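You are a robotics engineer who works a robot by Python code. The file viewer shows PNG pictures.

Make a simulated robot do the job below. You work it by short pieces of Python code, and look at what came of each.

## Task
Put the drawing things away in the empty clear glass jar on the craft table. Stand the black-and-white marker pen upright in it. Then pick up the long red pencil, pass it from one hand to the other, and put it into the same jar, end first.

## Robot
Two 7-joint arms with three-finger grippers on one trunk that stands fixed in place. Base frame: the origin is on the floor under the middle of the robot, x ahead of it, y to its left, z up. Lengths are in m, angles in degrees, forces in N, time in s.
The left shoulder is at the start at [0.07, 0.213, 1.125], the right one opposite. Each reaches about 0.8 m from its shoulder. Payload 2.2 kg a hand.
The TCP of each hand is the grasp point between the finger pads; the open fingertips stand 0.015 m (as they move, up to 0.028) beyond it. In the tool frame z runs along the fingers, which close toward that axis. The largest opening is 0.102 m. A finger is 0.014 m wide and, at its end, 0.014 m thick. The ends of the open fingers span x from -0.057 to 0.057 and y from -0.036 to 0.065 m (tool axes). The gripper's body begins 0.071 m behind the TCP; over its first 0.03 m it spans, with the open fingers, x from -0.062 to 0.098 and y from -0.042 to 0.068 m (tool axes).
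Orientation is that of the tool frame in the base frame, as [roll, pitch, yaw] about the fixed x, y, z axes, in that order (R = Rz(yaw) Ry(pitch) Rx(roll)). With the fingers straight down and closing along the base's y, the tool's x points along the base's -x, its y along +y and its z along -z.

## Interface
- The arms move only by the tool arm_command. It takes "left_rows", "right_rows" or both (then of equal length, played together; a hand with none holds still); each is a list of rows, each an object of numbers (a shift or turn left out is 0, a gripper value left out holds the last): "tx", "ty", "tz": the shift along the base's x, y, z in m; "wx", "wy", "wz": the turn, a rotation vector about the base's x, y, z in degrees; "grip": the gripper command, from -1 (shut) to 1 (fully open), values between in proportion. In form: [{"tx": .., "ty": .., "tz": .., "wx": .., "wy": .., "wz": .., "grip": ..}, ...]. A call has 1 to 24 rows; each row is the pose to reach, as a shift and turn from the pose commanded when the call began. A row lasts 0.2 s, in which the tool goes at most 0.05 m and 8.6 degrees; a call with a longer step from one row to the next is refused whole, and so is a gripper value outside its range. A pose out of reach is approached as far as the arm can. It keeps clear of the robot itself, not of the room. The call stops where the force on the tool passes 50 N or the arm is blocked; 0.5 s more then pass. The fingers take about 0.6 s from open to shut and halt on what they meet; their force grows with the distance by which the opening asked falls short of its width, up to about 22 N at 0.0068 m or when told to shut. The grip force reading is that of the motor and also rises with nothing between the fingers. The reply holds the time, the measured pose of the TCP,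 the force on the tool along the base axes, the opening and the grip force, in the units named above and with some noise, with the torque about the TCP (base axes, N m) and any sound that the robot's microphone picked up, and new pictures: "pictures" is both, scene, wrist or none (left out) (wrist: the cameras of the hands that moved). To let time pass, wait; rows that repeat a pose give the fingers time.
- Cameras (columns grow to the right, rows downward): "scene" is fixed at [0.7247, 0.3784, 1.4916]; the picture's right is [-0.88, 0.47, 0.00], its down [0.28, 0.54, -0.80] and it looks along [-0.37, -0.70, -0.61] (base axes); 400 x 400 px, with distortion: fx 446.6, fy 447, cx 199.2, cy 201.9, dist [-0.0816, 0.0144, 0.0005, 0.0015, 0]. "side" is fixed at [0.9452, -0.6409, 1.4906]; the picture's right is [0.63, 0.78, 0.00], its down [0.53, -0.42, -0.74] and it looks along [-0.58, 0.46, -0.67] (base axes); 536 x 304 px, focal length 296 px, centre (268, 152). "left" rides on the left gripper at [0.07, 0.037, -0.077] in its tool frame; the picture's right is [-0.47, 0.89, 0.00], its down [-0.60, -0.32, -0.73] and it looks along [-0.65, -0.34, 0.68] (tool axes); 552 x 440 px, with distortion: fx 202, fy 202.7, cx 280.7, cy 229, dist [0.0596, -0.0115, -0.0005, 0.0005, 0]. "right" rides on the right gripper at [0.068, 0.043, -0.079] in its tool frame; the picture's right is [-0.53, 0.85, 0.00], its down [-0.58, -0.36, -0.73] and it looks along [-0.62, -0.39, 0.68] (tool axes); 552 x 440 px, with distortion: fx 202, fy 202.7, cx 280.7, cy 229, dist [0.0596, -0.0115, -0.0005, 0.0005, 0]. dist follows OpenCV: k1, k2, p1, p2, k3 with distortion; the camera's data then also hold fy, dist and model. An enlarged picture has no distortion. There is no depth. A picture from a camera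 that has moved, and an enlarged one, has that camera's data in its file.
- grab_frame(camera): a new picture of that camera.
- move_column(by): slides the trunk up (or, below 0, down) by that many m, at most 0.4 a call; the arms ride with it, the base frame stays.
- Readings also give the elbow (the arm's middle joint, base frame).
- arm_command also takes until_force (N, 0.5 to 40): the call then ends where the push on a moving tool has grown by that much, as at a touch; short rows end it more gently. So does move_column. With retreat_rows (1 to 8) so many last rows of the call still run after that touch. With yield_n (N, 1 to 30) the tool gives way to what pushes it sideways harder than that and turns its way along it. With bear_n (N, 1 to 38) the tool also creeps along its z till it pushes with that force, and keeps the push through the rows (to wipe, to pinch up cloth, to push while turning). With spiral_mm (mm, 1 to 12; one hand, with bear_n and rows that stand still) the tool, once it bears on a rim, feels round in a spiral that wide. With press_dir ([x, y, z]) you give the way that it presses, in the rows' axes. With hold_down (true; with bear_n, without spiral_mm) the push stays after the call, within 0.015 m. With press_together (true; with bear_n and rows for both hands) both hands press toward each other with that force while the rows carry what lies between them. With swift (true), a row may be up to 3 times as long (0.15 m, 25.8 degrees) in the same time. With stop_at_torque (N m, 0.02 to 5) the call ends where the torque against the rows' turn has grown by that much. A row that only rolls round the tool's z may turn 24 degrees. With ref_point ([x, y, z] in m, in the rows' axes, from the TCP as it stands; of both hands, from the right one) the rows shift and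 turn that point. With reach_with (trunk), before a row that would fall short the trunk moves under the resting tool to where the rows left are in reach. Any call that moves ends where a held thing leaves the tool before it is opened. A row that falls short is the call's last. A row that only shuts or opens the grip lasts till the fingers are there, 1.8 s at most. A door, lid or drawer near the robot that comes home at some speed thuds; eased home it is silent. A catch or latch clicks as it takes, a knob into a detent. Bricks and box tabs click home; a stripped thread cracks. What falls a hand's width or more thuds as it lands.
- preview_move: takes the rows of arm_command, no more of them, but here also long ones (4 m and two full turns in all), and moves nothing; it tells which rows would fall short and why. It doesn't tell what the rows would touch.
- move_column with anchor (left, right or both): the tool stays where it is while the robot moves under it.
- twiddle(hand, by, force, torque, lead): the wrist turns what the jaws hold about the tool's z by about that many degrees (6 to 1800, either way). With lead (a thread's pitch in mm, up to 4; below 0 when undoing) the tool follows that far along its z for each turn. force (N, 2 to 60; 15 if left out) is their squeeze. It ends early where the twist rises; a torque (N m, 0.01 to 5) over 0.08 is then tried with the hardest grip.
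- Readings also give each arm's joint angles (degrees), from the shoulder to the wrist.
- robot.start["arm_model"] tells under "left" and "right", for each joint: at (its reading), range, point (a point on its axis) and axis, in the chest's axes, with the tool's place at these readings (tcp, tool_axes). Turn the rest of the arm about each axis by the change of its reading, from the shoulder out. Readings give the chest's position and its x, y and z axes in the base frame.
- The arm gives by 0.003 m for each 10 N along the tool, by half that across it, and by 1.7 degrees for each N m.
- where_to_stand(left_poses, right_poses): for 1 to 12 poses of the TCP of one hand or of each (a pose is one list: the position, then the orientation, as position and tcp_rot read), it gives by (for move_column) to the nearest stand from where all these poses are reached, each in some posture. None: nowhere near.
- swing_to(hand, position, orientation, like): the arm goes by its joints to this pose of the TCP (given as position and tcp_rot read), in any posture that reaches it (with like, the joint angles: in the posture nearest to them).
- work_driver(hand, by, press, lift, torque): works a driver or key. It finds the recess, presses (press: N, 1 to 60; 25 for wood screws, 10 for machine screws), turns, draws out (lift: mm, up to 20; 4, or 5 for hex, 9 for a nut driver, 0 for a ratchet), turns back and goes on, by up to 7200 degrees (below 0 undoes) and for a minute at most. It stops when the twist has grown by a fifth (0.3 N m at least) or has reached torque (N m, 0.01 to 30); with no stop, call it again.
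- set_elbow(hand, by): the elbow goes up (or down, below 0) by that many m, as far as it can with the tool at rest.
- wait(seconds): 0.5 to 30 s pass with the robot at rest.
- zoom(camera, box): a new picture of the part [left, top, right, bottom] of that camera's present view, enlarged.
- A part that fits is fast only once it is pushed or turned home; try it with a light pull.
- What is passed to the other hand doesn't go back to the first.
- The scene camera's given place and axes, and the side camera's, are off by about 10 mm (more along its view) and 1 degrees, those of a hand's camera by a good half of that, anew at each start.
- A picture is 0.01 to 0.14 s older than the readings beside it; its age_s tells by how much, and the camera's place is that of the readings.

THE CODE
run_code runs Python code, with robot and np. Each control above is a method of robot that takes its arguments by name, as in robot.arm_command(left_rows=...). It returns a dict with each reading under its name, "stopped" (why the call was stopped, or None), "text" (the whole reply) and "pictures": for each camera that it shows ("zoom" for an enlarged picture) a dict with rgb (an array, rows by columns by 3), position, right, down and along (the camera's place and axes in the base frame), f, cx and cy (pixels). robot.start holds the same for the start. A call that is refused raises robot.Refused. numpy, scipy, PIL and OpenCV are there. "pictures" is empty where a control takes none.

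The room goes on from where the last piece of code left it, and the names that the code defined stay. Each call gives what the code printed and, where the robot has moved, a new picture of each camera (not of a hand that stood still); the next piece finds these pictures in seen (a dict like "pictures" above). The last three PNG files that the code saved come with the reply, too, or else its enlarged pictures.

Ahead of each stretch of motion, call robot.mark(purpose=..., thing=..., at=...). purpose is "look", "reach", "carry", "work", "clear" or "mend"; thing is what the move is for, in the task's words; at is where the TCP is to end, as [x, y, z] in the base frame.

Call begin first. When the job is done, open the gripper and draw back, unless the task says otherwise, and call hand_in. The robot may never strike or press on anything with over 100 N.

Request:
begin()

```text
The code runs in /workdir/runs/start0.
time: 0.0
left_position: [0.4764, -0.0085, 1.1805]
left_tcp_rot: [180.0, 0.0, -179.9]
left_force: [0.4, -0.4, -0.6]
left_ft_torque: [0.02, -0.02, -0.02]
left_opening: 0.1003
left_grip_force: 0.1
left_joint angles: [120.1, 3.0, -83.2, 57.5, -67.6, 112.1, -119.1]
left_elbow: [0.3294, 0.199, 1.2758]
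right_position: [0.3592, -0.4051, 1.1679]
right_tcp_rot: [-180.0, -0.1, -180.0]
right_force: [-0.2, 0.6, -0.2]
right_ft_torque: [0.0, -0.04, -0.02]
right_opening: 0.0995
right_grip_force: 0.1
right_joint angles: [-1.8, 121.0, 24.6, 96.1, -55.3, 105.7, -161.6]
right_elbow: [0.0993, -0.4668, 1.2902]
trunk travel left (down, up): [-0.662, 0.278]
chest position: [0.0001, -0.0002, 1.125]
chest axes: [[1.0, -0.0002, 0.0], [0.0002, 1.0, 0.0], [0.0, 0.0, 1.0]]
at 0 s; pictures: scene, right, left, side
```

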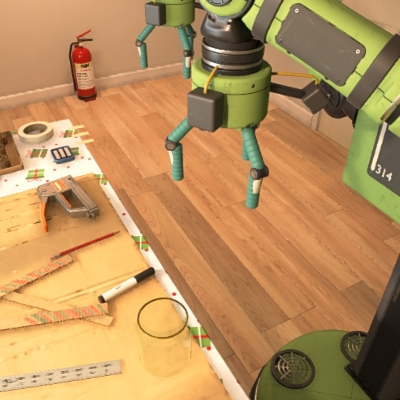

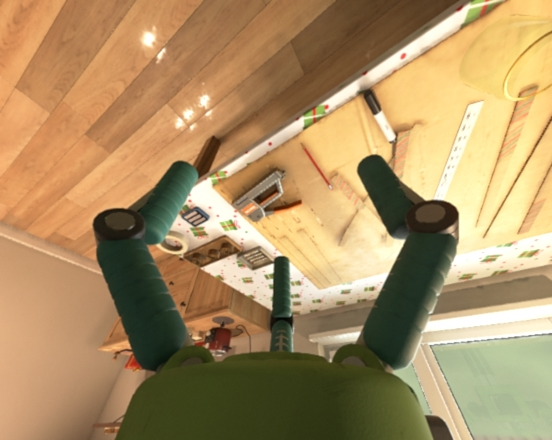

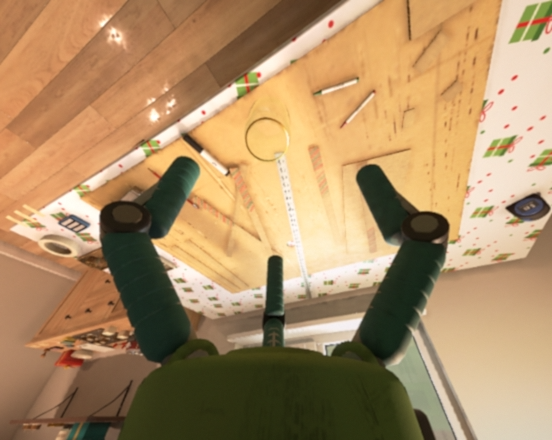

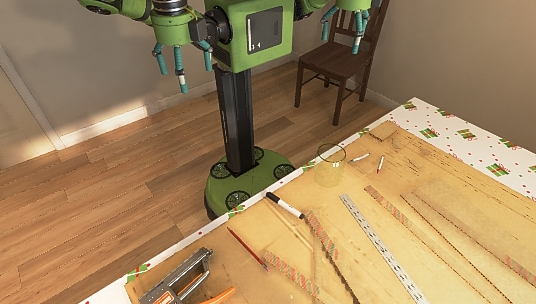

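```python
import pickle
from PIL import Image
print(robot.start.keys())
for k,v in robot.start['pictures'].items():
    print(k,{a:(b if a!='rgb' else b.shape) for a,b in v.items()})
print(robot.start['arm_model'])
z1=robot.zoom(camera='scene',box=[20,200,220,400])
z2=robot.zoom(camera='side',box=[210,125,390,290])
z3=robot.zoom(camera='left',box=[150,60,390,260])
for z in (z1,z2,z3):
    print({a:(b if a!='rgb' else b.shape) for a,b in z['pictures']['zoom'].items()})
```

```text
dict_keys(['stopped', 'text', 'time', 'left_position', 'left_tcp_rot', 'left_force', 'left_ft_torque', 'left_opening', 'left_grip_force', 'left_joint angles', 'left_elbow', 'right_position', 'right_tcp_rot', 'right_force', 'right_ft_torque', 'right_opening', 'right_grip_force', 'right_joint angles', 'right_elbow', 'trunk travel left (down, up)', 'chest position', 'chest axes', 'pictures', 'arm_model'])
scene {'position': array([0.7247, 0.3784, 1.4916]), 'right': array([-0.8836,  0.4683,  0.    ]), 'down': array([ 0.2838,  0.5356, -0.7954]), 'along': array([-0.3724, -0.7028, -0.6061]), 'f': 446.6, 'cx': 199.2, 'cy': 201.9, 'fy': 447.0, 'dist': array([-0.0816,  0.0144,  0.0005,  0.0015,  0.    ]), 'model': 'radial', 'age_s': 0.07, 'rgb': (400, 400, 3)}
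right {'position': array([ 0.2903, -0.362 ,  1.2455]), 'right': array([5.330e-01, 8.461e-01, 5.000e-04]), 'down': array([ 0.5758, -0.3631,  0.7326]), 'along': array([ 0.6201, -0.3902, -0.6807]), 'f': 202.0, 'cx': 280.7, 'cy': 229.0, 'fy': 202.7, 'dist': array([ 0.0596, -0.0115, -0.0005,  0.0005,  0.    ]), 'model': 'radial', 'age_s': 0.044, 'rgb': (440, 552, 3)}
left {'position': array([0.408 , 0.0267, 1.2555]), 'right': array([ 4.637e-01,  8.860e-01, -7.000e-04]), 'down': array([ 0.6045, -0.3158,  0.7313]), 'along': array([ 0.6477, -0.3395, -0.6821]), 'f': 202.0, 'cx': 280.7, 'cy': 229.0, 'fy': 202.7, 'dist': array([ 0.0596, -0.0115, -0.0005,  0.0005,  0.    ]), 'model': 'radial', 'age_s': 0.042, 'rgb': (440, 552, 3)}
side {'position': array([ 0.9452, -0.6409,  1.4906]), 'right': array([0.6258, 0.78  , 0.    ]), 'down': array([ 0.5263, -0.4223, -0.7381]), 'along': array([-0.5757,  0.4619, -0.6747]), 'f': 296.5, 'cx': 268.0, 'cy': 152.0, 'age_s': 0.063, 'rgb': (304, 536, 3)}
{'left': {'at': [120.06, 2.97, -83.2, 57.55, -67.58, 112.1, -119.05], 'range': [[-66.0, 170.0], [-23.0, 147.0], [-147.0, 147.0], [2.0, 144.0], [-164.0, 164.0], [-115.0, 115.0], [-172.0, 172.0]], 'point': [[0.07, 0.1462, 0.0], [0.07, 0.2133, 0.0], [0.1482, 0.218, 0.0453], [0.3303, 0.2004, 0.1546], [0.3916, 0.1449, 0.1983], [0.4771, -0.0083, 0.2696], [0.4771, -0.0083, 0.2146]], 'axis': [[0.0, -1.0, 0.0], [-0.501, 0.0, 0.8655], [-0.8643, -0.0517, -0.5003], [0.5027, -0.1183, -0.8563], [-0.4513, 0.809, -0.3767], [0.8733, 0.4872, 0.0001], [-0.0003, 0.0003, 1.0]], 'slides': [False, False, False, False, False, False, False], 'tcp': [0.4771, -0.0084, 0.0561], 'tool_axes': [[-1.0, -0.0018, -0.0003], [-0.0018, 1.0, -0.0003], [0.0003, -0.0003, -1.0]]}, 'right': {'at': [-1.78, 121.04, 24.57, 96.07, -55.34, 105.72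, -161.64], 'range': [[-66.0, 170.0], [-23.0, 147.0], [-147.0, 147.0], [2.0, 144.0], [-164.0, 164.0], [-115.0, 115.0], [-172.0, 172.0]], 'point': [[0.07, -0.1462, 0.0], [0.07, -0.2133, 0.0], [0.0715, -0.2908, 0.0466], [0.1013, -0.4656, 0.1648], [0.1859, -0.4623, 0.2047], [0.3588, -0.4048, 0.2561], [0.3588, -0.4048, 0.2011]], 'axis': [[0.0, -1.0, 0.0], [-0.9995, 0.0, 0.0312], [0.0161, -0.8568, 0.5153], [-0.3913, 0.4689, 0.7919], [0.9133, 0.3038, 0.2714], [-0.3157, 0.9489, 0.0002], [0.0003, 0.0003, -1.0]], 'slides': [False, False, False, False, False, False, False], 'tcp': [0.3589, -0.4047, 0.0426], 'tool_axes': [[-1.0, -0.0007, -0.0003], [-0.0007, 1.0, 0.0003], [0.0003, 0.0003, -1.0]]}}
{'position': array([0.7247, 0.3784, 1.4916]), 'right': array([-0.8836,  0.4683,  0.    ]), 'down': array([ 0.2838,  0.5356, -0.7954]), 'along': array([-0.3724, -0.7028, -0.6061]), 'f': 867.5, 'cx': 359.2, 'cy': 3.8, 'age_s': 0.07, 'rgb': (400, 400, 3)}
{'position': array([ 0.9452, -0.6409,  1.4906]), 'right': array([0.6258, 0.78  , 0.    ]), 'down': array([ 0.5263, -0.4223, -0.7381]), 'along': array([-0.5757,  0.4619, -0.6747]), 'f': 546.2, 'cx': 209.0, 'cy': 49.7, 'age_s': 0.063, 'rgb': (304, 536, 3)}
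{'position': array([0.408 , 0.0267, 1.2555]), 'right': array([ 4.637e-01,  8.860e-01, -7.000e-04]), 'down': array([ 0.6045, -0.3158,  0.7313]), 'along': array([ 0.6477, -0.3395, -0.6821]), 'f': 462.1, 'cx': 299.3, 'cy': 372.1, 'age_s': 0.042, 'rgb': (443, 552, 3)}
at 0 s; pictures: 002_zoom.png, 003_zoom.png, 004_zoom.png
```

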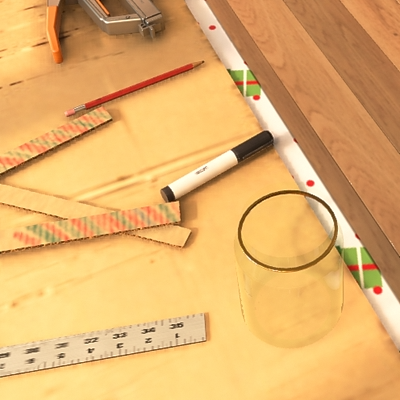

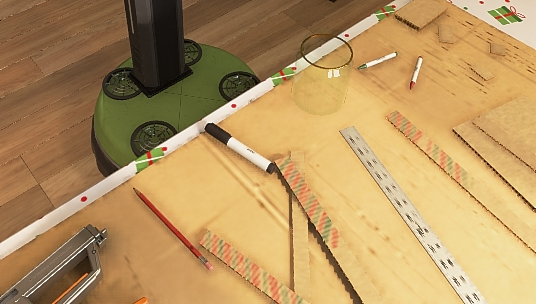

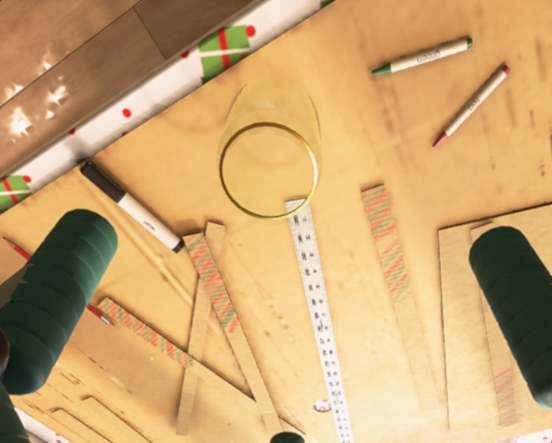

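```python
import cv2
Z={}
def zz(name,cam,box,up=2):
    z=robot.zoom(camera=cam,box=box)['pictures']['zoom']
    Z[name]=z
    im=Image.fromarray(z['rgb']); im=im.resize((im.width*up,im.height*up),Image.LANCZOS); im.save(name+'.png')
    return z
zz('sc_m','scene',[90,255,200,380])
zz('sd_m','side',[255,135,365,225])
zz('l_m','left',[175,85,305,185])
```

```text
at 0 s; pictures: sc_m.png, sd_m.png, l_m.png
```

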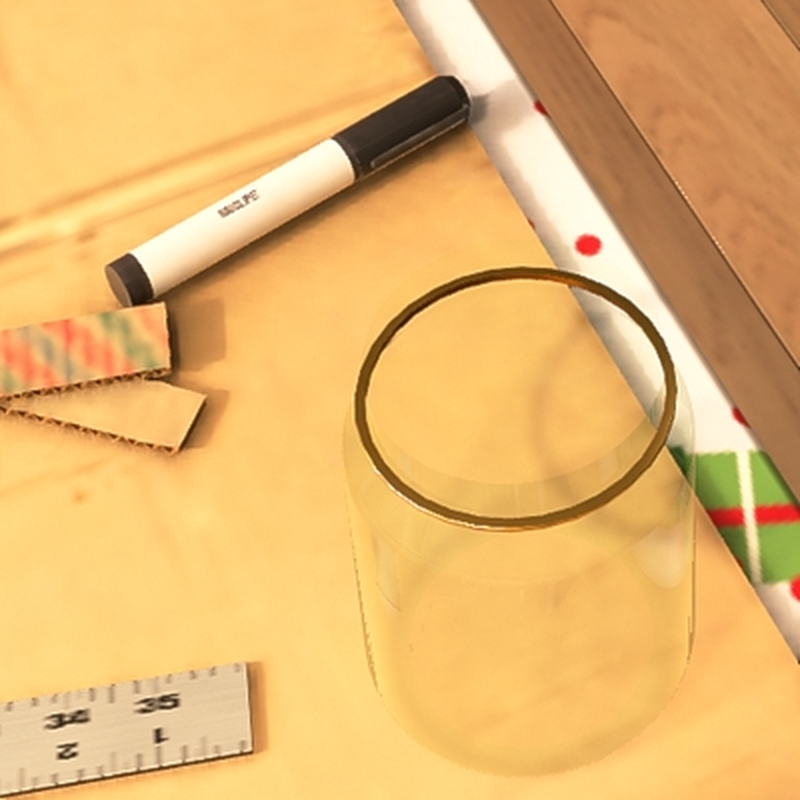

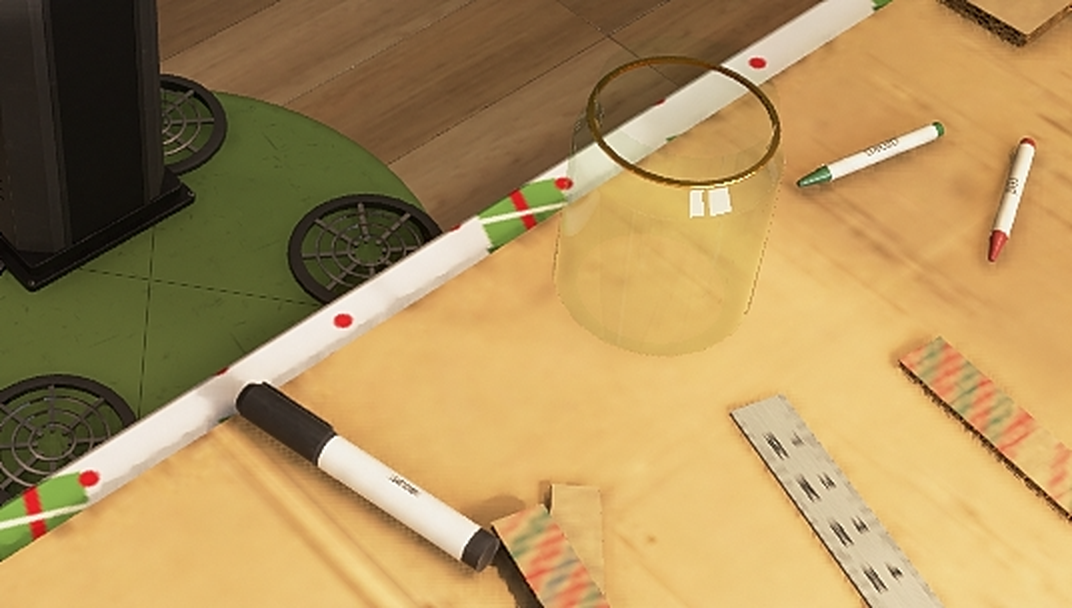

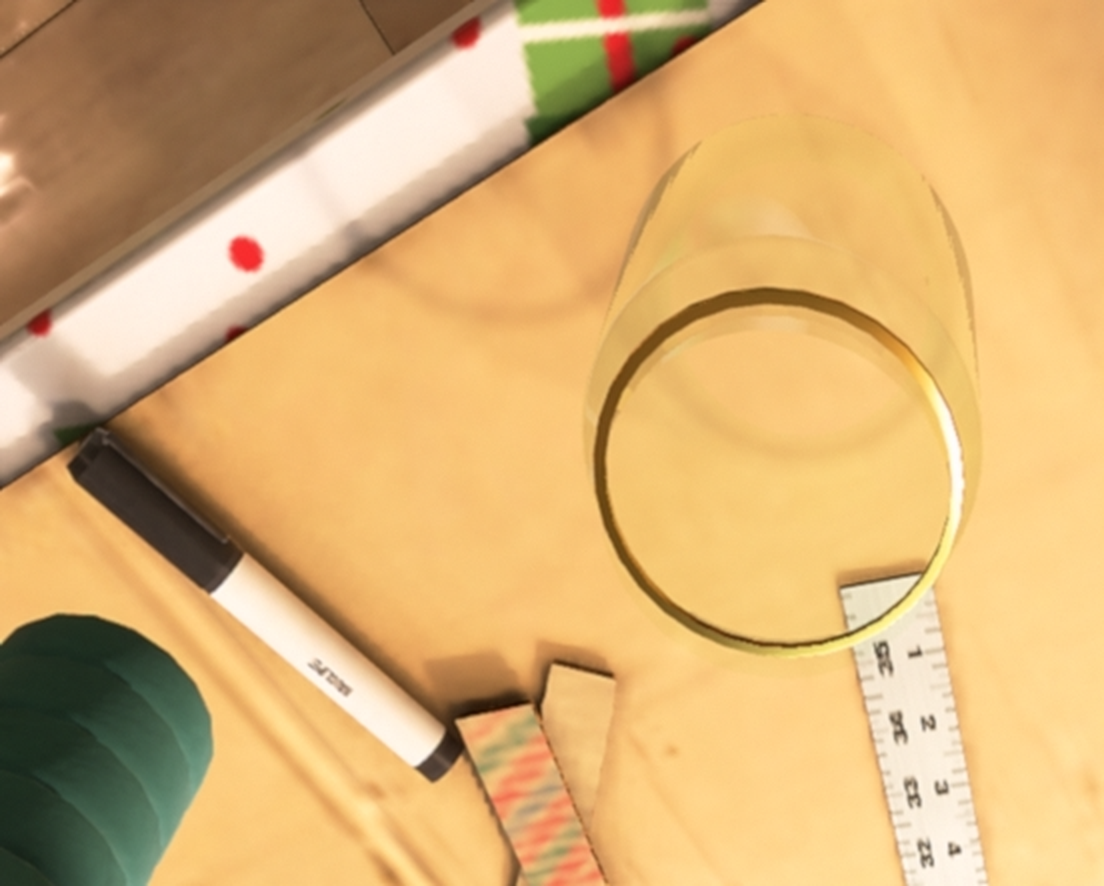

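```python
zz('sc_p','scene',[40,205,140,305])
zz('sd_p','side',[205,215,305,280])
zz('r_p','right',[285,80,425,200])
```

```text
at 0 s; pictures: sc_p.png, sd_p.png, r_p.png
```

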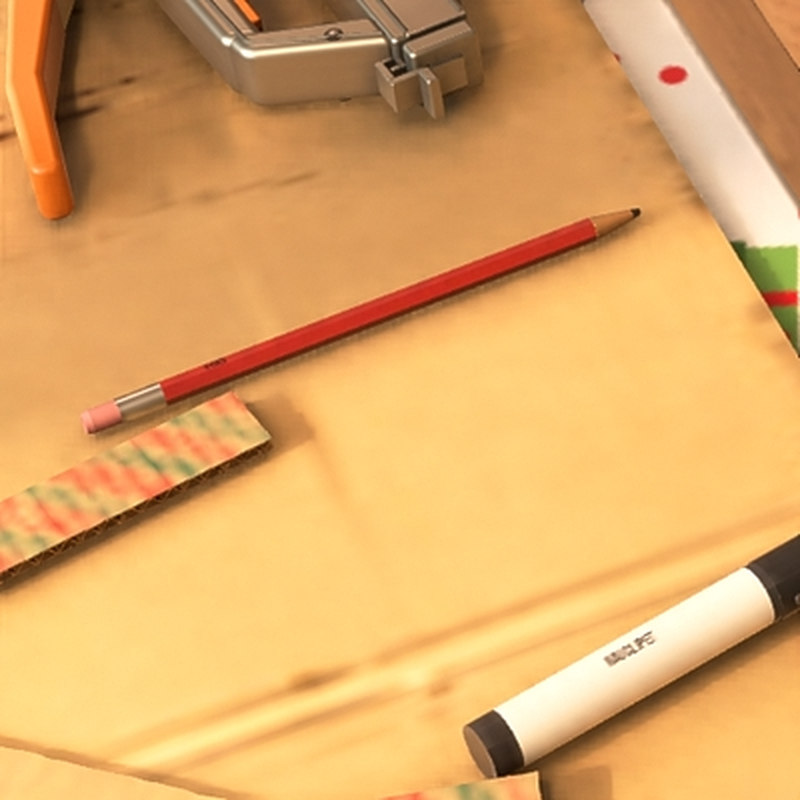

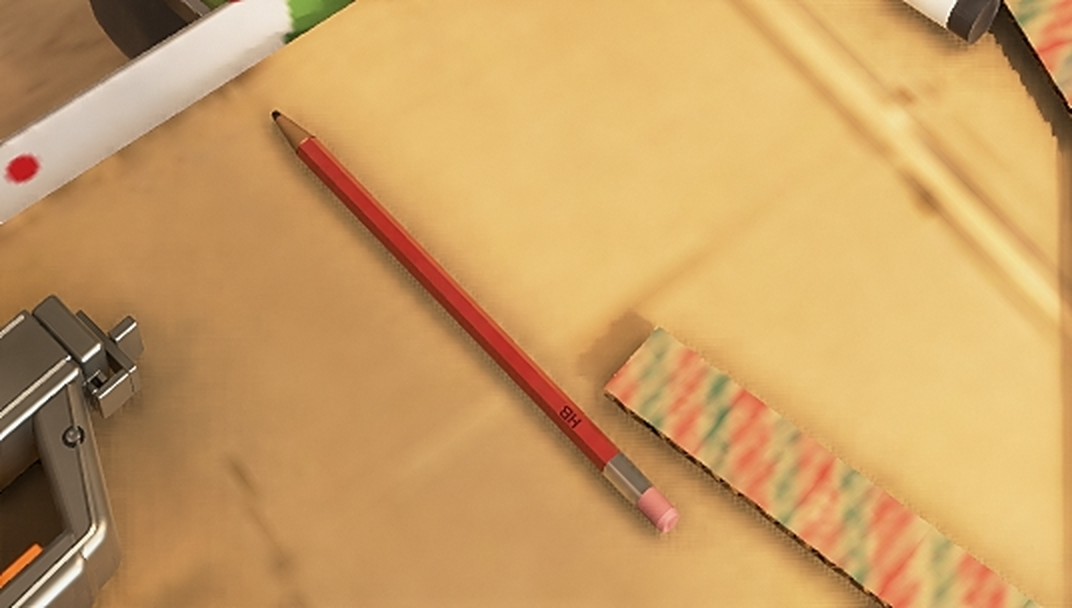

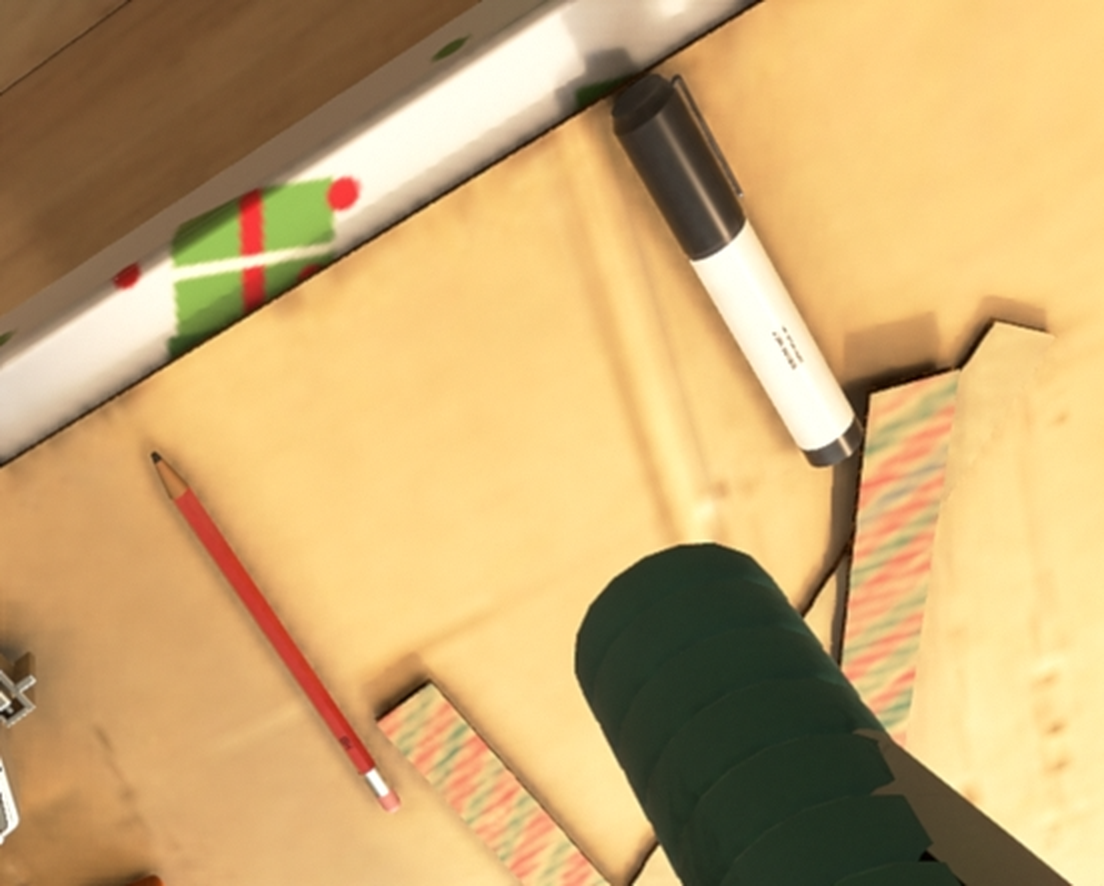

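```python
from scipy.optimize import least_squares
from scipy.spatial.transform import Rotation as Rot
np.set_printoptions(precision=4,suppress=True,linewidth=150)
camof={'sc_m':'scene','sc_p':'scene','sd_m':'side','sd_p':'side','l_m':'left','r_p':'right'}
obs={
'm_back':dict(sc_m=(119,284),sd_m=(486,552),l_m=(448,766),r_p=(836,450),sc_p=(478,751)),
'm_cap':dict(sc_m=(459,97),sd_m=(248,397),l_m=(87,452),r_p=(642,102)),
'p_tip':dict(sc_p=(641,212),sd_p=(273,112),r_p=(153,454)),
'p_end':dict(sc_p=(87,423),sd_p=(669,522),r_p=(392,806)),
'cA':dict(sc_p=(234,392),sd_p=(606,391),r_p=(378,720)),
'cB':dict(sc_p=(271,438),sd_p=(659,325),r_p=(431,682)),
'c1':dict(sc_m=(165,302),sd_m=(491,524),l_m=(457,719),r_p=(870,394),sc_p=(537,772)),
'c2':dict(sc_m=(170,369),sd_m=(544,502),l_m=(530,704),r_p=(958,370)),
'c3':dict(sc_m=(207,395),sd_m=(552,484),l_m=(554,662),r_p=(996,322)),
'c4':dict(sc_m=(179,447),sd_m=(600,486),l_m=(614,678),r_p=(1052,335)),
'r1':dict(sc_m=(247,662),sd_m=(730,411),l_m=(840,586)),
'r2':dict(sc_m=(253,751),sd_m=(781,394)),
'd1':dict(sc_m=(588,245),sd_m=(343,321),l_m=(246,254)),
'd2':dict(r_p=(343,193),sd_m=(89,479)),
'd3':dict(sc_p=(673,74),sd_p=(22,168)),
}
def camR(z): return np.array([z['right'],z['down'],z['along']]).T
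def proj(z,P,d=np.zeros(6),up=2):
    R=Rot.from_rotvec(d[3:]).as_matrix()@camR(z); q=(np.atleast_2d(P)-z['position']-d[:3])@R
    uv=np.c_[q[:,0]/q[:,2]*z['f']+z['cx'],q[:,1]/q[:,2]*z.get('fy',z['f'])+z['cy']]
    return uv*up
def ray(z,uv,d=np.zeros(6),up=2):
    R=Rot.from_rotvec(d[3:]).as_matrix()@camR(z)
    v=R@np.array([(uv[0]/up-z['cx'])/z['f'],(uv[1]/up-z['cy'])/z.get('fy',z['f']),1]);return z['position']+d[:3],v/np.linalg.norm(v)
def tri(rays):
    A=sum(np.eye(3)-np.outer(v,v) for o,v in rays);b=sum((np.eye(3)-np.outer(v,v))@o for o,v in rays);return np.linalg.solve(A,b)
names=list(obs);cams=['scene','side','left','right']
P0=np.array([tri([ray(Z[k],uv) for k,uv in obs[n].items()]) for n in names])
rim={'sc_m':[(361,405),(672,395),(520,272),(510,524),(400,316),(630,308),(400,486),(630,482)],
'sd_m':[(592,112),(778,132),(672,61),(700,184),(625,165),(745,81)],
'l_m':[(600,470),(957,475),(770,295),(790,650),(655,345),(900,350),(660,600),(905,605)]}
def res(x):
    D={c:x[6*i:6*i+6] for i,c in enumerate(cams)};P=x[28:].reshape(-1,3);J=x[24:28];r=[]
    for n,p in zip(names,P):
        for k,uv in obs[n].items():
            r+=list((proj(Z[k],p,D[camof[k]])[0]-uv)/(2.5 if n[0]!='m' else 5))
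    for k,l in rim.items():
        for uv in l:
            o,v=ray(Z[k],uv,D[camof[k]]);p=o+v*(J[2]-o[2])/v[2];r.append((np.linalg.norm(p[:2]-J[:2])-J[3])/0.0008)
    for c in cams:
        s=1 if c in('scene','side') else .55
        r+=list(D[c][:3]/(0.007*s))+list(D[c][3:]/np.radians(0.6*s))
    return np.array(r)
s=least_squares(res,np.r_[np.zeros(24),0.45,-0.03,0.9,0.04,P0.ravel()])
print(s.cost,len(s.fun));D={c:s.x[6*i:6*i+6] for i,c in enumerate(cams)}
for c in cams:print(c,D[c][:3],np.degrees(D[c][3:]))
print('jar',s.x[24:28])
PT=dict(zip(names,s.x[28:].reshape(-1,3)))
for n,p0 in zip(names,P0):print(n,PT[n],p0)
print(np.linalg.norm(PT['m_back']-PT['m_cap']),np.linalg.norm(PT['p_tip']-PT['p_end']),np.linalg.norm(PT['r1']-PT['r2']))
C=np.linalg.inv(s.jac.T@s.jac);print(np.sqrt(np.diag(C))[24:40])
zz('gl','scene',[150,50,320,220]);zz('gr','side',[120,0,280,100]);zz('gr2','scene',[120,0,215,90])
```

```text
18.850702736712144 146
scene [ 0.0061 -0.0094 -0.016 ] [ 0.8201  0.4252 -0.1721]
side [ 0.0053 -0.0033 -0.0099] [-0.3417 -0.5828  0.2463]
left [-0.0022  0.0046  0.0058] [-0.0878 -0.255   0.0797]
right [-0.0013 -0.0007  0.002 ] [ 0.0031 -0.0172  0.0813]
jar [ 0.5541 -0.0766  0.8566  0.0417]
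m_back [ 0.6221 -0.2511  0.7524] [ 0.6169 -0.2509  0.771 ]
m_cap [ 0.4901 -0.2779  0.7518] [ 0.4857 -0.2755  0.7716]
p_tip [ 0.5086 -0.4411  0.7447] [ 0.5044 -0.4374  0.771 ]
p_end [ 0.6841 -0.4268  0.7453] [ 0.6775 -0.4248  0.7678]
cA [ 0.6435 -0.4173  0.7466] [ 0.6371 -0.4151  0.7697]
cB [ 0.6382 -0.3937  0.7474] [ 0.6319 -0.392   0.7701]
c1 [ 0.6105 -0.2383  0.7505] [ 0.6057 -0.2383  0.769 ]
c2 [ 0.6173 -0.2131  0.7502] [ 0.6108 -0.2121  0.7677]
c3 [ 0.6102 -0.2     0.7464] [ 0.6038 -0.1994  0.7638]
c4 [ 0.6241 -0.1854  0.7463] [ 0.6177 -0.185   0.7637]
r1 [ 0.6312 -0.1056  0.7447] [ 0.6252 -0.1036  0.7669]
r2 [ 0.6395 -0.0784  0.7442] [ 0.6373 -0.0776  0.7715]
d1 [ 0.4734 -0.2062  0.7383] [ 0.4713 -0.2011  0.7639]
d2 [ 0.4726 -0.3573  0.7364] [ 0.4655 -0.3541  0.7611]
d3 [ 0.4731 -0.5095  0.7373] [ 0.4759 -0.5031  0.7722]
0.13469096051392782 0.176172084349728 0.02842859876457644
[0.003  0.0029 0.0044 0.0003 0.0034 0.0032 0.0052 0.0032 0.0032 0.0053 0.0033 0.0036 0.0054 0.0036 0.0036 0.0053]
at 0 s; pictures: gl.png, gr.png, gr2.png
```

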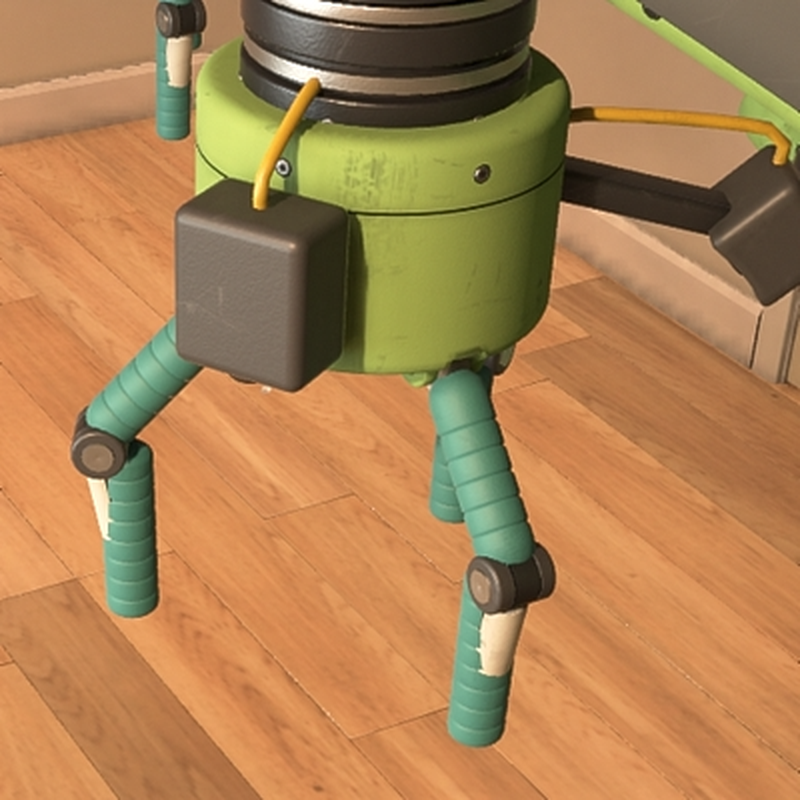

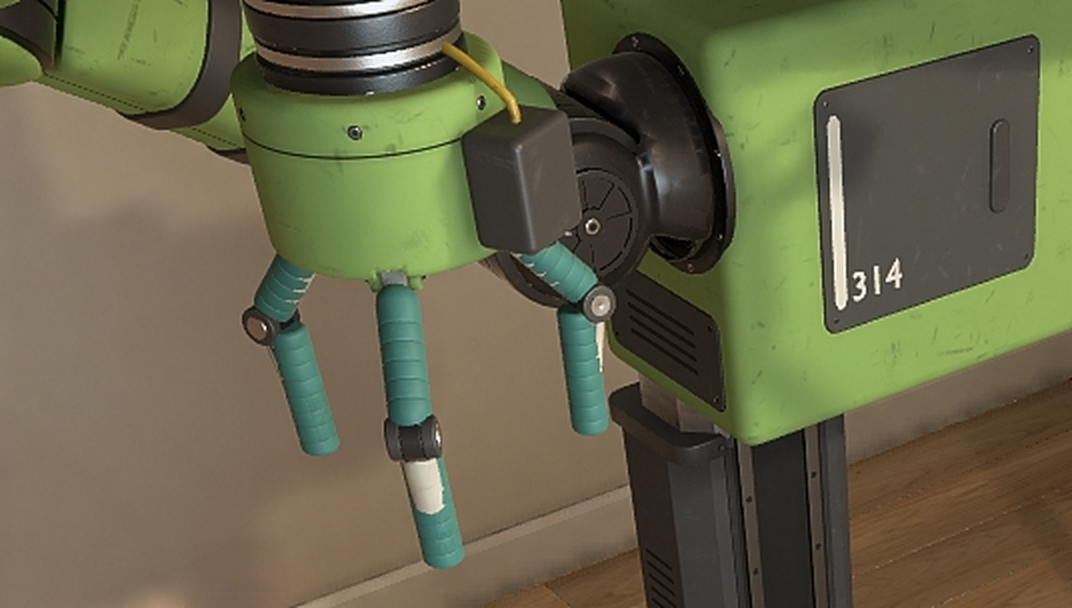

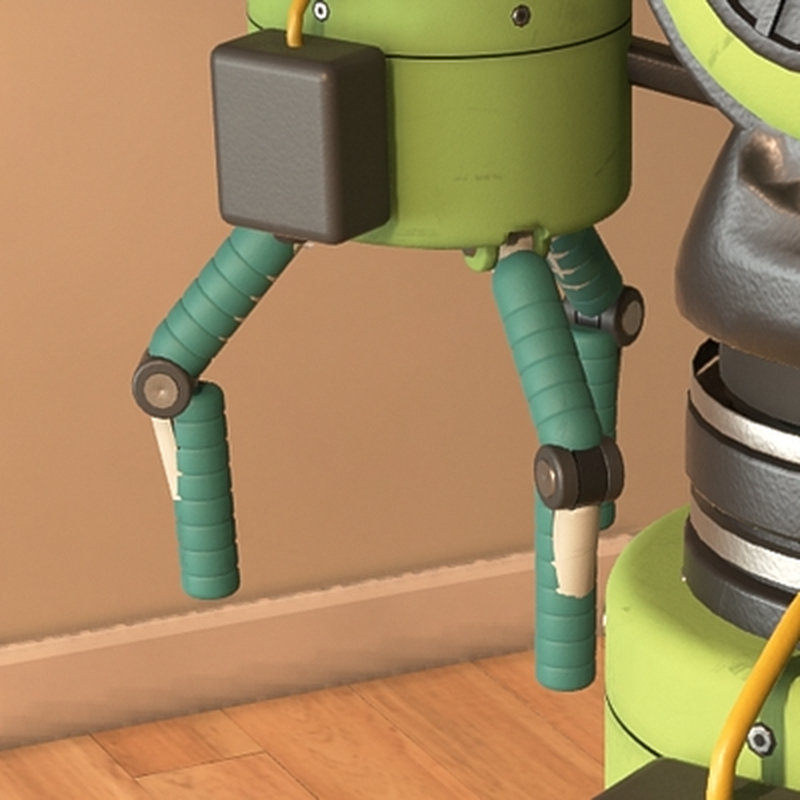

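```python
S=robot.start
def Rof(rpy): return Rot.from_euler('xyz',rpy,degrees=True).as_matrix()
def rpy(R): return Rot.from_matrix(R).as_euler('xyz',degrees=True)
camof.update(gl='scene',gr='side',gr2='scene')
def tips(st,h,zt=0.015):
    r=st[h+'_opening']/2+0.007;R=Rof(st[h+'_tcp_rot'])
    return [np.array(st[h+'_position'])+R@np.array(p) for p in [(0,r,zt),(-.866*r,-r/2,zt),(.866*r,-r/2,zt)]]
tl,tr=tips(S,'left'),tips(S,'right')
known=[('gl',tl[0],(476,735)),('gl',tl[1],(133,606)),('gr',tr[0],(591,427)),('gr',tr[1],(444,559)),('gr',tr[2],(321,447)),('gr2',tr[0],(565,682)),('gr2',tr[1],(212,590))]
for k,p,uv in known: print(k,proj(Z[k],p,D[camof[k]])[0]-uv, proj(Z[k],p)[0]-uv)
def res2(x):
    D={c:x[6*i:6*i+6] for i,c in enumerate(cams)}
    return np.r_[res(x),np.concatenate([(proj(Z[k],p,D[camof[k]])[0]-uv)/4 for k,p,uv in known])]
s=least_squares(res2,s.x)
print(s.cost,len(s.fun));D={c:s.x[6*i:6*i+6] for i,c in enumerate(cams)}
for c in cams:print(c,D[c][:3],np.degrees(D[c][3:]))
J=s.x[24:28];print('jar',J)
PT=dict(zip(names,s.x[28:].reshape(-1,3)))
for n in names:print(n,PT[n])
# knuckles of right hand
Rr=Rof(S['right_tcp_rot'])
for a,b in [((165,385),(413,439)),((580,475),(597,302))]:
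    p=tri([ray(Z['gr2'],a,D['scene']),ray(Z['gr'],b,D['side'])]);print('knuckle',Rr.T@(p-S['right_position']))
for a,b in [((515,243),None)]:pass
AM=S['arm_model']
def fk(h,q,chest=1.125):
    m=AM[h];R=np.eye(3);t=np.zeros(3);pts=[]
    for i in range(7):
        a=np.array(m['axis'][i]);p=np.array(m['point'][i]);pts.append(R@p+t+[0,0,chest])
        Ri=Rot.from_rotvec(a/np.linalg.norm(a)*np.radians(q[i]-m['at'][i])).as_matrix()
        t=R@(p-Ri@p)+t;R=R@Ri
    return R@np.array(m['tcp'])+t+[0,0,chest],R@np.array(m['tool_axes']).T,pts
def ik(h,p,R,q0,chest=1.125,lim=True):
    rg=np.array(AM[h]['range'],float)
    if not lim: rg[6]=[-400,400]
    def f(q):
        a,B,_=fk(h,q,chest);return np.r_[(a-p)*1000,np.degrees(Rot.from_matrix(B@R.T).as_rotvec())*3,(q-q0)*0.02]
    r=least_squares(f,np.clip(q0,rg[:,0]+.01,rg[:,1]-.01),bounds=(rg[:,0],rg[:,1]));return r.x,np.linalg.norm(r.fun[:6])
def Rz(a):return Rot.from_euler('z',a,degrees=True).as_matrix()
def Ry(a):return Rot.from_euler('y',a,degrees=True).as_matrix()
def Rx(a):return Rot.from_euler('x',a,degrees=True).as_matrix()
Rdown=np.diag([-1.,1,-1])
def Rside(head,pitch): return Rz(head)@Ry(pitch)@np.array([[0,0,1.],[0,-1,0],[1,0,0]])
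def row(p0,R0,p,R,g=None):
    w=np.degrees(Rot.from_matrix(R@R0.T).as_rotvec());d=np.array(p)-p0
    r=dict(tx=float(d[0]),ty=float(d[1]),tz=float(d[2]),wx=float(w[0]),wy=float(w[1]),wz=float(w[2]))
    if g is not None:r['grip']=float(g)
    return r
def slerp(A,B,t): return Rot.from_rotvec(Rot.from_matrix(B@A.T).as_rotvec()*t).as_matrix()@A
p0=np.array(S['right_position']);R0=Rr
for head in (60,90):
    way=[(p0,R0),(np.array([.52,-.277,.87]),Rz(11.5)@Rdown),(np.array([.52,-.277,.772]),Rz(11.5)@Rdown),(np.array([.52,-.277,.87]),Rz(11.5)@Rdown),(np.array([.554,-.077,1.0]),Rside(head,15)),(np.array([.554,-.077,.89]),Rside(head,15))]
    q=np.array(S['right_joint angles']);rows=[]
    for (a,A),(b,B) in zip(way,way[1:]):
        for t in (.25,.5,.75,1):
            q,e=ik('right',a+(b-a)*t,slerp(A,B,t),q,lim=False);rows.append(row(p0,R0,a+(b-a)*t,slerp(A,B,t)))
        print(q.round(0),round(e,2))
    print(robot.preview_move(right_rows=rows)['text'])
```

```text
gl [ 38.4308 -24.493 ] [13.51   28.9505]
gl [ 42.9002 -19.3397] [28.4499 37.4197]
gr [  3.6996 -28.2024] [ 1.8418 26.9752]
gr [  9.8847 -36.92  ] [ 9.2569 21.0207]
gr [ 12.4753 -30.8408] [12.058  25.6147]
gr2 [ 40.1484 -30.1954] [27.9227 64.3637]
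gr2 [ 45.0915 -26.7002] [40.9317 71.1247]
31.505792074738924 160
scene [-0.0049 -0.0092 -0.0146] [ 0.6413  0.5044 -0.172 ]
side [-0.0055  0.0077 -0.0094] [-0.4313 -0.2286  0.2346]
left [-0.0083  0.0073  0.0096] [-0.2749 -0.0882  0.0399]
right [-0.0063  0.0032  0.0065] [0.1616 0.0626 0.2685]
jar [ 0.5444 -0.0735  0.8664  0.0412]
m_back [ 0.6113 -0.2463  0.7637]
m_cap [ 0.4811 -0.2729  0.7634]
p_tip [ 0.4992 -0.4338  0.7574]
p_end [ 0.6726 -0.4198  0.7572]
cA [ 0.6324 -0.4104  0.7586]
cB [ 0.6272 -0.3871  0.7593]
c1 [ 0.5999 -0.2337  0.7618]
c2 [ 0.6066 -0.2087  0.7614]
c3 [ 0.5995 -0.1958  0.7577]
c4 [ 0.6133 -0.1814  0.7575]
r1 [ 0.6202 -0.1026  0.7556]
r2 [ 0.6284 -0.0756  0.7551]
d1 [ 0.4645 -0.2016  0.7505]
d2 [ 0.4638 -0.3514  0.7494]
d3 [ 0.4641 -0.5012  0.7503]
knuckle [-0.0562 -0.0329 -0.0331]
knuckle [-0.0009  0.0668 -0.0335]
[ -61.  143.   34.   88.  -61.   57. -160.] 0.0
[ -66.  147.   22.   92.  -61.   34. -159.] 25.71
[ -59.  146.   30.   88.  -57.   54. -162.] 0.0
[ -66.  132.   44.  108.   68.   18. -153.] 0.07
[ -66.  147.   22.  105.   93.   36. -174.] 26.65
right hand would fall short: row 7, 8, 9, 19, 20 (row 7: joint 1, 2 at its end (1 is at the shoulder); short by 0.022 m and 0.0 degrees; another posture of the arm reaches the last pose; with reach_with the robot looks for a place from which the rows are in reach)
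[ -61.  143.   34.   88.  -61.   57. -160.] 0.0
[ -66.  147.   22.   92.  -61.   34. -159.] 25.71
[ -59.  146.   30.   88.  -57.   54. -162.] 0.0
[ -66.  147.   33.   80.   35.   59. -122.] 8.54
[ -66.  147.   24.   92.   46.   44. -140.] 57.2
right hand would fall short: row 7, 8, 9, 13, 14, 15, 16, 17, 18, 19, 20 (row 7: joint 1, 2 at its end (1 is at the shoulder); short by 0.022 m and 0.0 degrees; another posture of the arm reaches the last pose; with reach_with the robot looks for a place from which the rows are in reach)
at 0 s; pictures: scene, side
```

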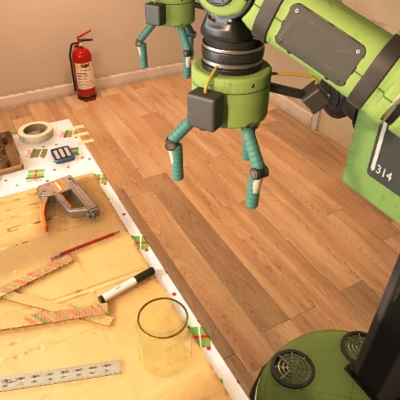

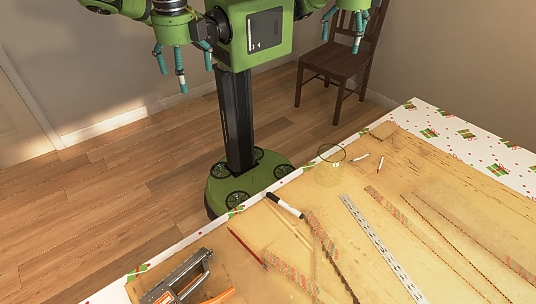

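```python
rng=np.random.default_rng(0)
def margin(h,q):
    rg=np.array(AM[h]['range'],float);return np.minimum(q-rg[:,0],rg[:,1]-q).min()
def sols(h,p,R,chest=1.125,n=25):
    rg=np.array(AM[h]['range'],float);out=[]
    for i in range(n):
        q,e=ik(h,p,R,rng.uniform(rg[:,0],rg[:,1]),chest)
        if e<1 and all(np.abs(q-o).max()>15 for o in out):out.append(q)
    return sorted(out,key=lambda q:-margin(h,q))
for nm,p,R in [('marker',[.513,-.268,.782],Rz(11.5)@Rdown),('jar60',[.555,-.06,.90],Rside(60,15)),('jar90',[.548,-.05,.90],Rside(90,15)),('pencil',[.575,-.43,.782],Rz(4.6)@Rdown),('hand',[.48,-.12,1.0],Rside(70,0))]:
    print(nm)
    for q in sols('right',np.array(p),R)[:6]:print('  ',q.round(0),round(margin('right',q)),fk('right',q)[2][3])
```

```text
marker
   [ 55.  44. -61.  86.  65. -91.  23.] 24 [ 0.2692 -0.4056  1.0021]
   [  89.   45. -114.   86.  -89.   66. -151.] 21 [ 0.3001 -0.4097  1.1095]
   [  63.   47.  -74.   86. -108.   85. -154.] 18 [ 0.2765 -0.4137  1.0303]
   [  43.   36.  -39.   86.   51. -102.   16.] 13 [ 0.2586 -0.3773  0.9538]
   [  42.   36.  -37.   86. -130.  103. -164.] 8 [ 0.258  -0.3746  0.9506]
   [  35.   24.  -18.   86.   33. -112.    5.] 3 [ 0.2526 -0.3276  0.9119]
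jar60
   [ 67.  51. -91. 100. -12.   8. -99.] 44 [ 0.2655 -0.429   1.0411]
   [ 40.  45. -54. 100. -79.  24. -46.] 44 [ 0.2308 -0.4102  0.9602]
   [ 55.  50. -75. 100. 125. -13. 119.] 39 [ 0.2508 -0.4262  1.0077]
   [ 40.  45. -54. 100. 102. -24. 134.] 38 [ 0.2311 -0.4105  0.9608]
   [ 22.  24. -19. 100.  79. -51. 134.] 38 [ 0.1991 -0.3297  0.8768]
   [  89.   47. -121.  100. -113.  -17.   14.] 26 [ 0.2946 -0.4156  1.1046]
jar90
   [ 55.  35. -61.  70. -44.  62. -86.] 53 [ 0.2923 -0.3657  0.9865]
   [ 46.  29. -43.  70. 120. -69. 101.] 44 [ 0.2822 -0.344   0.9527]
   [ 42.  23. -29.  70. -72.  77. -76.] 38 [ 0.2763 -0.3188  0.9298]
   [  83.   36. -113.   70.    5.   53. -113.] 34 [ 0.3256 -0.37    1.0817]
   [ 37.  12.  -9.  70.  90. -90. 106.] 25 [ 0.2726 -0.2702  0.907 ]
   [ 70.  38. -88.  70. 161. -55.  81.] 3 [ 0.3091 -0.3772  1.037 ]
pencil
   [  80.   41. -102.   40.  100.  -72.   -7.] 38 [ 0.3097 -0.3921  1.0765]
   [  85.    5.  117.   40. -107.  -69.  -48.] 28 [ 0.3654 -0.2676  1.0856]
   [ 74.   3.  85.  40. -75. -81. -49.] 26 [ 0.3584 -0.2596  1.0447]
   [ 74.   3.  86.  40. 104.  81. 131.] 26 [ 0.3585 -0.2594  1.0447]
   [ 56.  29. -16.  40.  30. -95. -17.] 20 [ 0.3053 -0.3545  0.9967]
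   [  91.   10.  138.   40. -131.  -62.  -44.] 9 [ 0.3639 -0.2851  1.1085]
hand
   [  74.   69.  -95.  111.   17.   30. -124.] 33 [ 0.1972 -0.4853  1.0849]
   [  48.   67.  -63.  111.   -7.   29. -103.] 33 [ 0.1818 -0.4819  1.0403]
   [ 15.  43. -13. 111. 119. -49. 119.] 33 [ 0.157  -0.4143  0.9157]
   [ 13.  28.   0. 111. 104. -64. 126.] 33 [ 0.1601 -0.3542  0.8723]
   [ 15.  16.   9. 111. -84.  77. -51.] 33 [ 0.1701 -0.2997  0.8524]
   [ 14.  37.  -7. 111. -68.  55. -57.] 33 [ 0.157  -0.3915  0.896 ]
at 0 s; pictures: none, as the robot has not moved
```

```python
q0=np.array(S['right_joint angles'])
Rm=Rz(11.5)@Rdown
pre=np.array([.514,-.271,.875])
qm,e=ik('right',pre,Rm,np.array([88,48,-100,88,-95,85,-151.]));print(qm,e)
for t in np.linspace(0,1,9):
    p,R,pts=fk('right',q0+(qm-q0)*t);print(p,R[:,2],pts[3])
def track(h,q,way,chest=1.125,n=8):
    for (a,A),(b,B) in zip(way,way[1:]):
        a=np.array(a);b=np.array(b);mm=99;em=0
        for t in np.linspace(0,1,n+1)[1:]:
            q,e=ik(h,a+(b-a)*t,slerp(A,B,t),q,chest);mm=min(mm,margin(h,q));em=max(em,e)
        print(b,q.round(0),round(em,2),round(mm),fk(h,q,chest)[2][3])
    return q
Rp=Rz(4.6-60)@Rdown
Rh=lambda head:Rside(head,0)@Rz(60)
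print(Rh(80)@[.5,-.866,0], Rp@[.5,-.866,0])
track('right',qm,[(pre,Rm),([.514,-.271,.782],Rm),(pre,Rm),([.55,-.075,1.0],Rside(80,12)),([.55,-.05,.9],Rside(80,12)),([.535,-.15,.94],Rside(80,12)),([.575,-.43,.87],Rp),([.575,-.43,.782],Rp),([.575,-.43,.87],Rp),([.49,-.06,1.0],Rh(80))])
print('left')
ql=np.array(S['left_joint angles'])
track('left',ql,[(S['left_position'],Rdown),([.49,-.06,1.14],Rdown),([.49,-.06,1.06],Rdown),([.50,-.075,1.05],Ry(-10)@Rdown),([.50,-.075,.92],Ry(-10)@Rdown)])
zz('r_f','right',[130,110,430,350]);zz('l_f','left',[130,110,430,350]);
```

```text
[  89.5975   50.4185  -96.2387   90.5627  -90.3188   83.4424 -151.3214] 0.0008899091613408285
[ 0.3589 -0.4044  1.1674] [ 0.0003  0.0015 -1.    ] [ 0.1013 -0.4657  1.2896]
[ 0.3517 -0.4533  1.1233] [ 0.04    0.1041 -0.9938] [ 0.0782 -0.4908  1.2463]
[ 0.3542 -0.4755  1.0655] [ 0.0583  0.2047 -0.9771] [ 0.0727 -0.5074  1.1977]
[ 0.3697 -0.4698  1.0048] [ 0.0514  0.2896 -0.9558] [ 0.0853 -0.5148  1.151 ]
[ 0.3959 -0.4399  0.9512] [ 0.0215  0.3421 -0.9394] [ 0.1141 -0.5128  1.1128]
[ 0.4271 -0.3942  0.911 ] [-0.0203  0.3462 -0.9379] [ 0.1544 -0.502   1.0886]
[ 0.458  -0.3437  0.8856] [-0.0534  0.2907 -0.9553] [ 0.2005 -0.4833  1.0816]
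[ 0.4864 -0.2995  0.8739] [-0.0533  0.1727 -0.9835] [ 0.2457 -0.458   1.0927]
[ 0.514 -0.271  0.875] [-0. -0. -1.] [ 0.2841 -0.4276  1.1204]
[ 0. -0.  1.] [-0.9968 -0.0802  0.    ]
[ 0.514 -0.271  0.782] [  80.   47. -100.   85.  -96.   73. -152.] 0.0 20 [ 0.2907 -0.4163  1.0814]
[ 0.514 -0.271  0.875] [  90.   50.  -96.   91.  -90.   83. -151.] 0.0 20 [ 0.2841 -0.4276  1.1203]
[ 0.55  -0.075  1.   ] [ 72.  50. -79.  88. -26.  43. -81.] 0.01 24 [ 0.2759 -0.427   1.064 ]
[ 0.55 -0.05  0.9 ] [ 60.  43. -77.  80. -25.  42. -94.] 0.0 56 [ 0.2816 -0.3974  1.0105]
[ 0.535 -0.15   0.94 ] [ 62.  56. -74.  83. -22.  53. -94.] 0.0 61 [ 0.241  -0.4489  1.0411]
[ 0.575 -0.43   0.87 ] [  90.   47. -101.   49.  -83.   82. -122.] 0.0 28 [ 0.298  -0.4128  1.1198]
[ 0.575 -0.43   0.782] [  79.   42. -101.   40.  -81.   73. -127.] 0.0 34 [ 0.3092 -0.3924  1.0749]
[ 0.575 -0.43   0.87 ] [  90.   47. -101.   49.  -83.   82. -122.] 0.0 33 [ 0.2979 -0.4128  1.1197]
[ 0.49 -0.06  1.  ] [ 63.  56. -78. 103.  -7.  35. -43.] 0.01 13 [ 0.2418 -0.4489  1.0427]
left
[ 0.49 -0.06  1.14] [ 116.   -6.  -85.   50.  -70.  108. -120.] 0.0 4 [0.3349 0.153  1.2593]
[ 0.49 -0.06  1.06] [ 109.   -1.  -89.   64.  -73.   99. -114.] 0.0 8 [0.355  0.1798 1.2225]
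[ 0.5   -0.075  1.05 ] [ 110.   -1.  -91.   71.  -80.   92. -108.] 0.0 17 [0.3537 0.1804 1.2263]
[ 0.5   -0.075  0.92 ] [  98.    0. -100.   78.  -90.   80. -102.] 0.0 23 [0.3695 0.1869 1.1625]
at 0 s; pictures: r_f.png, l_f.png
```

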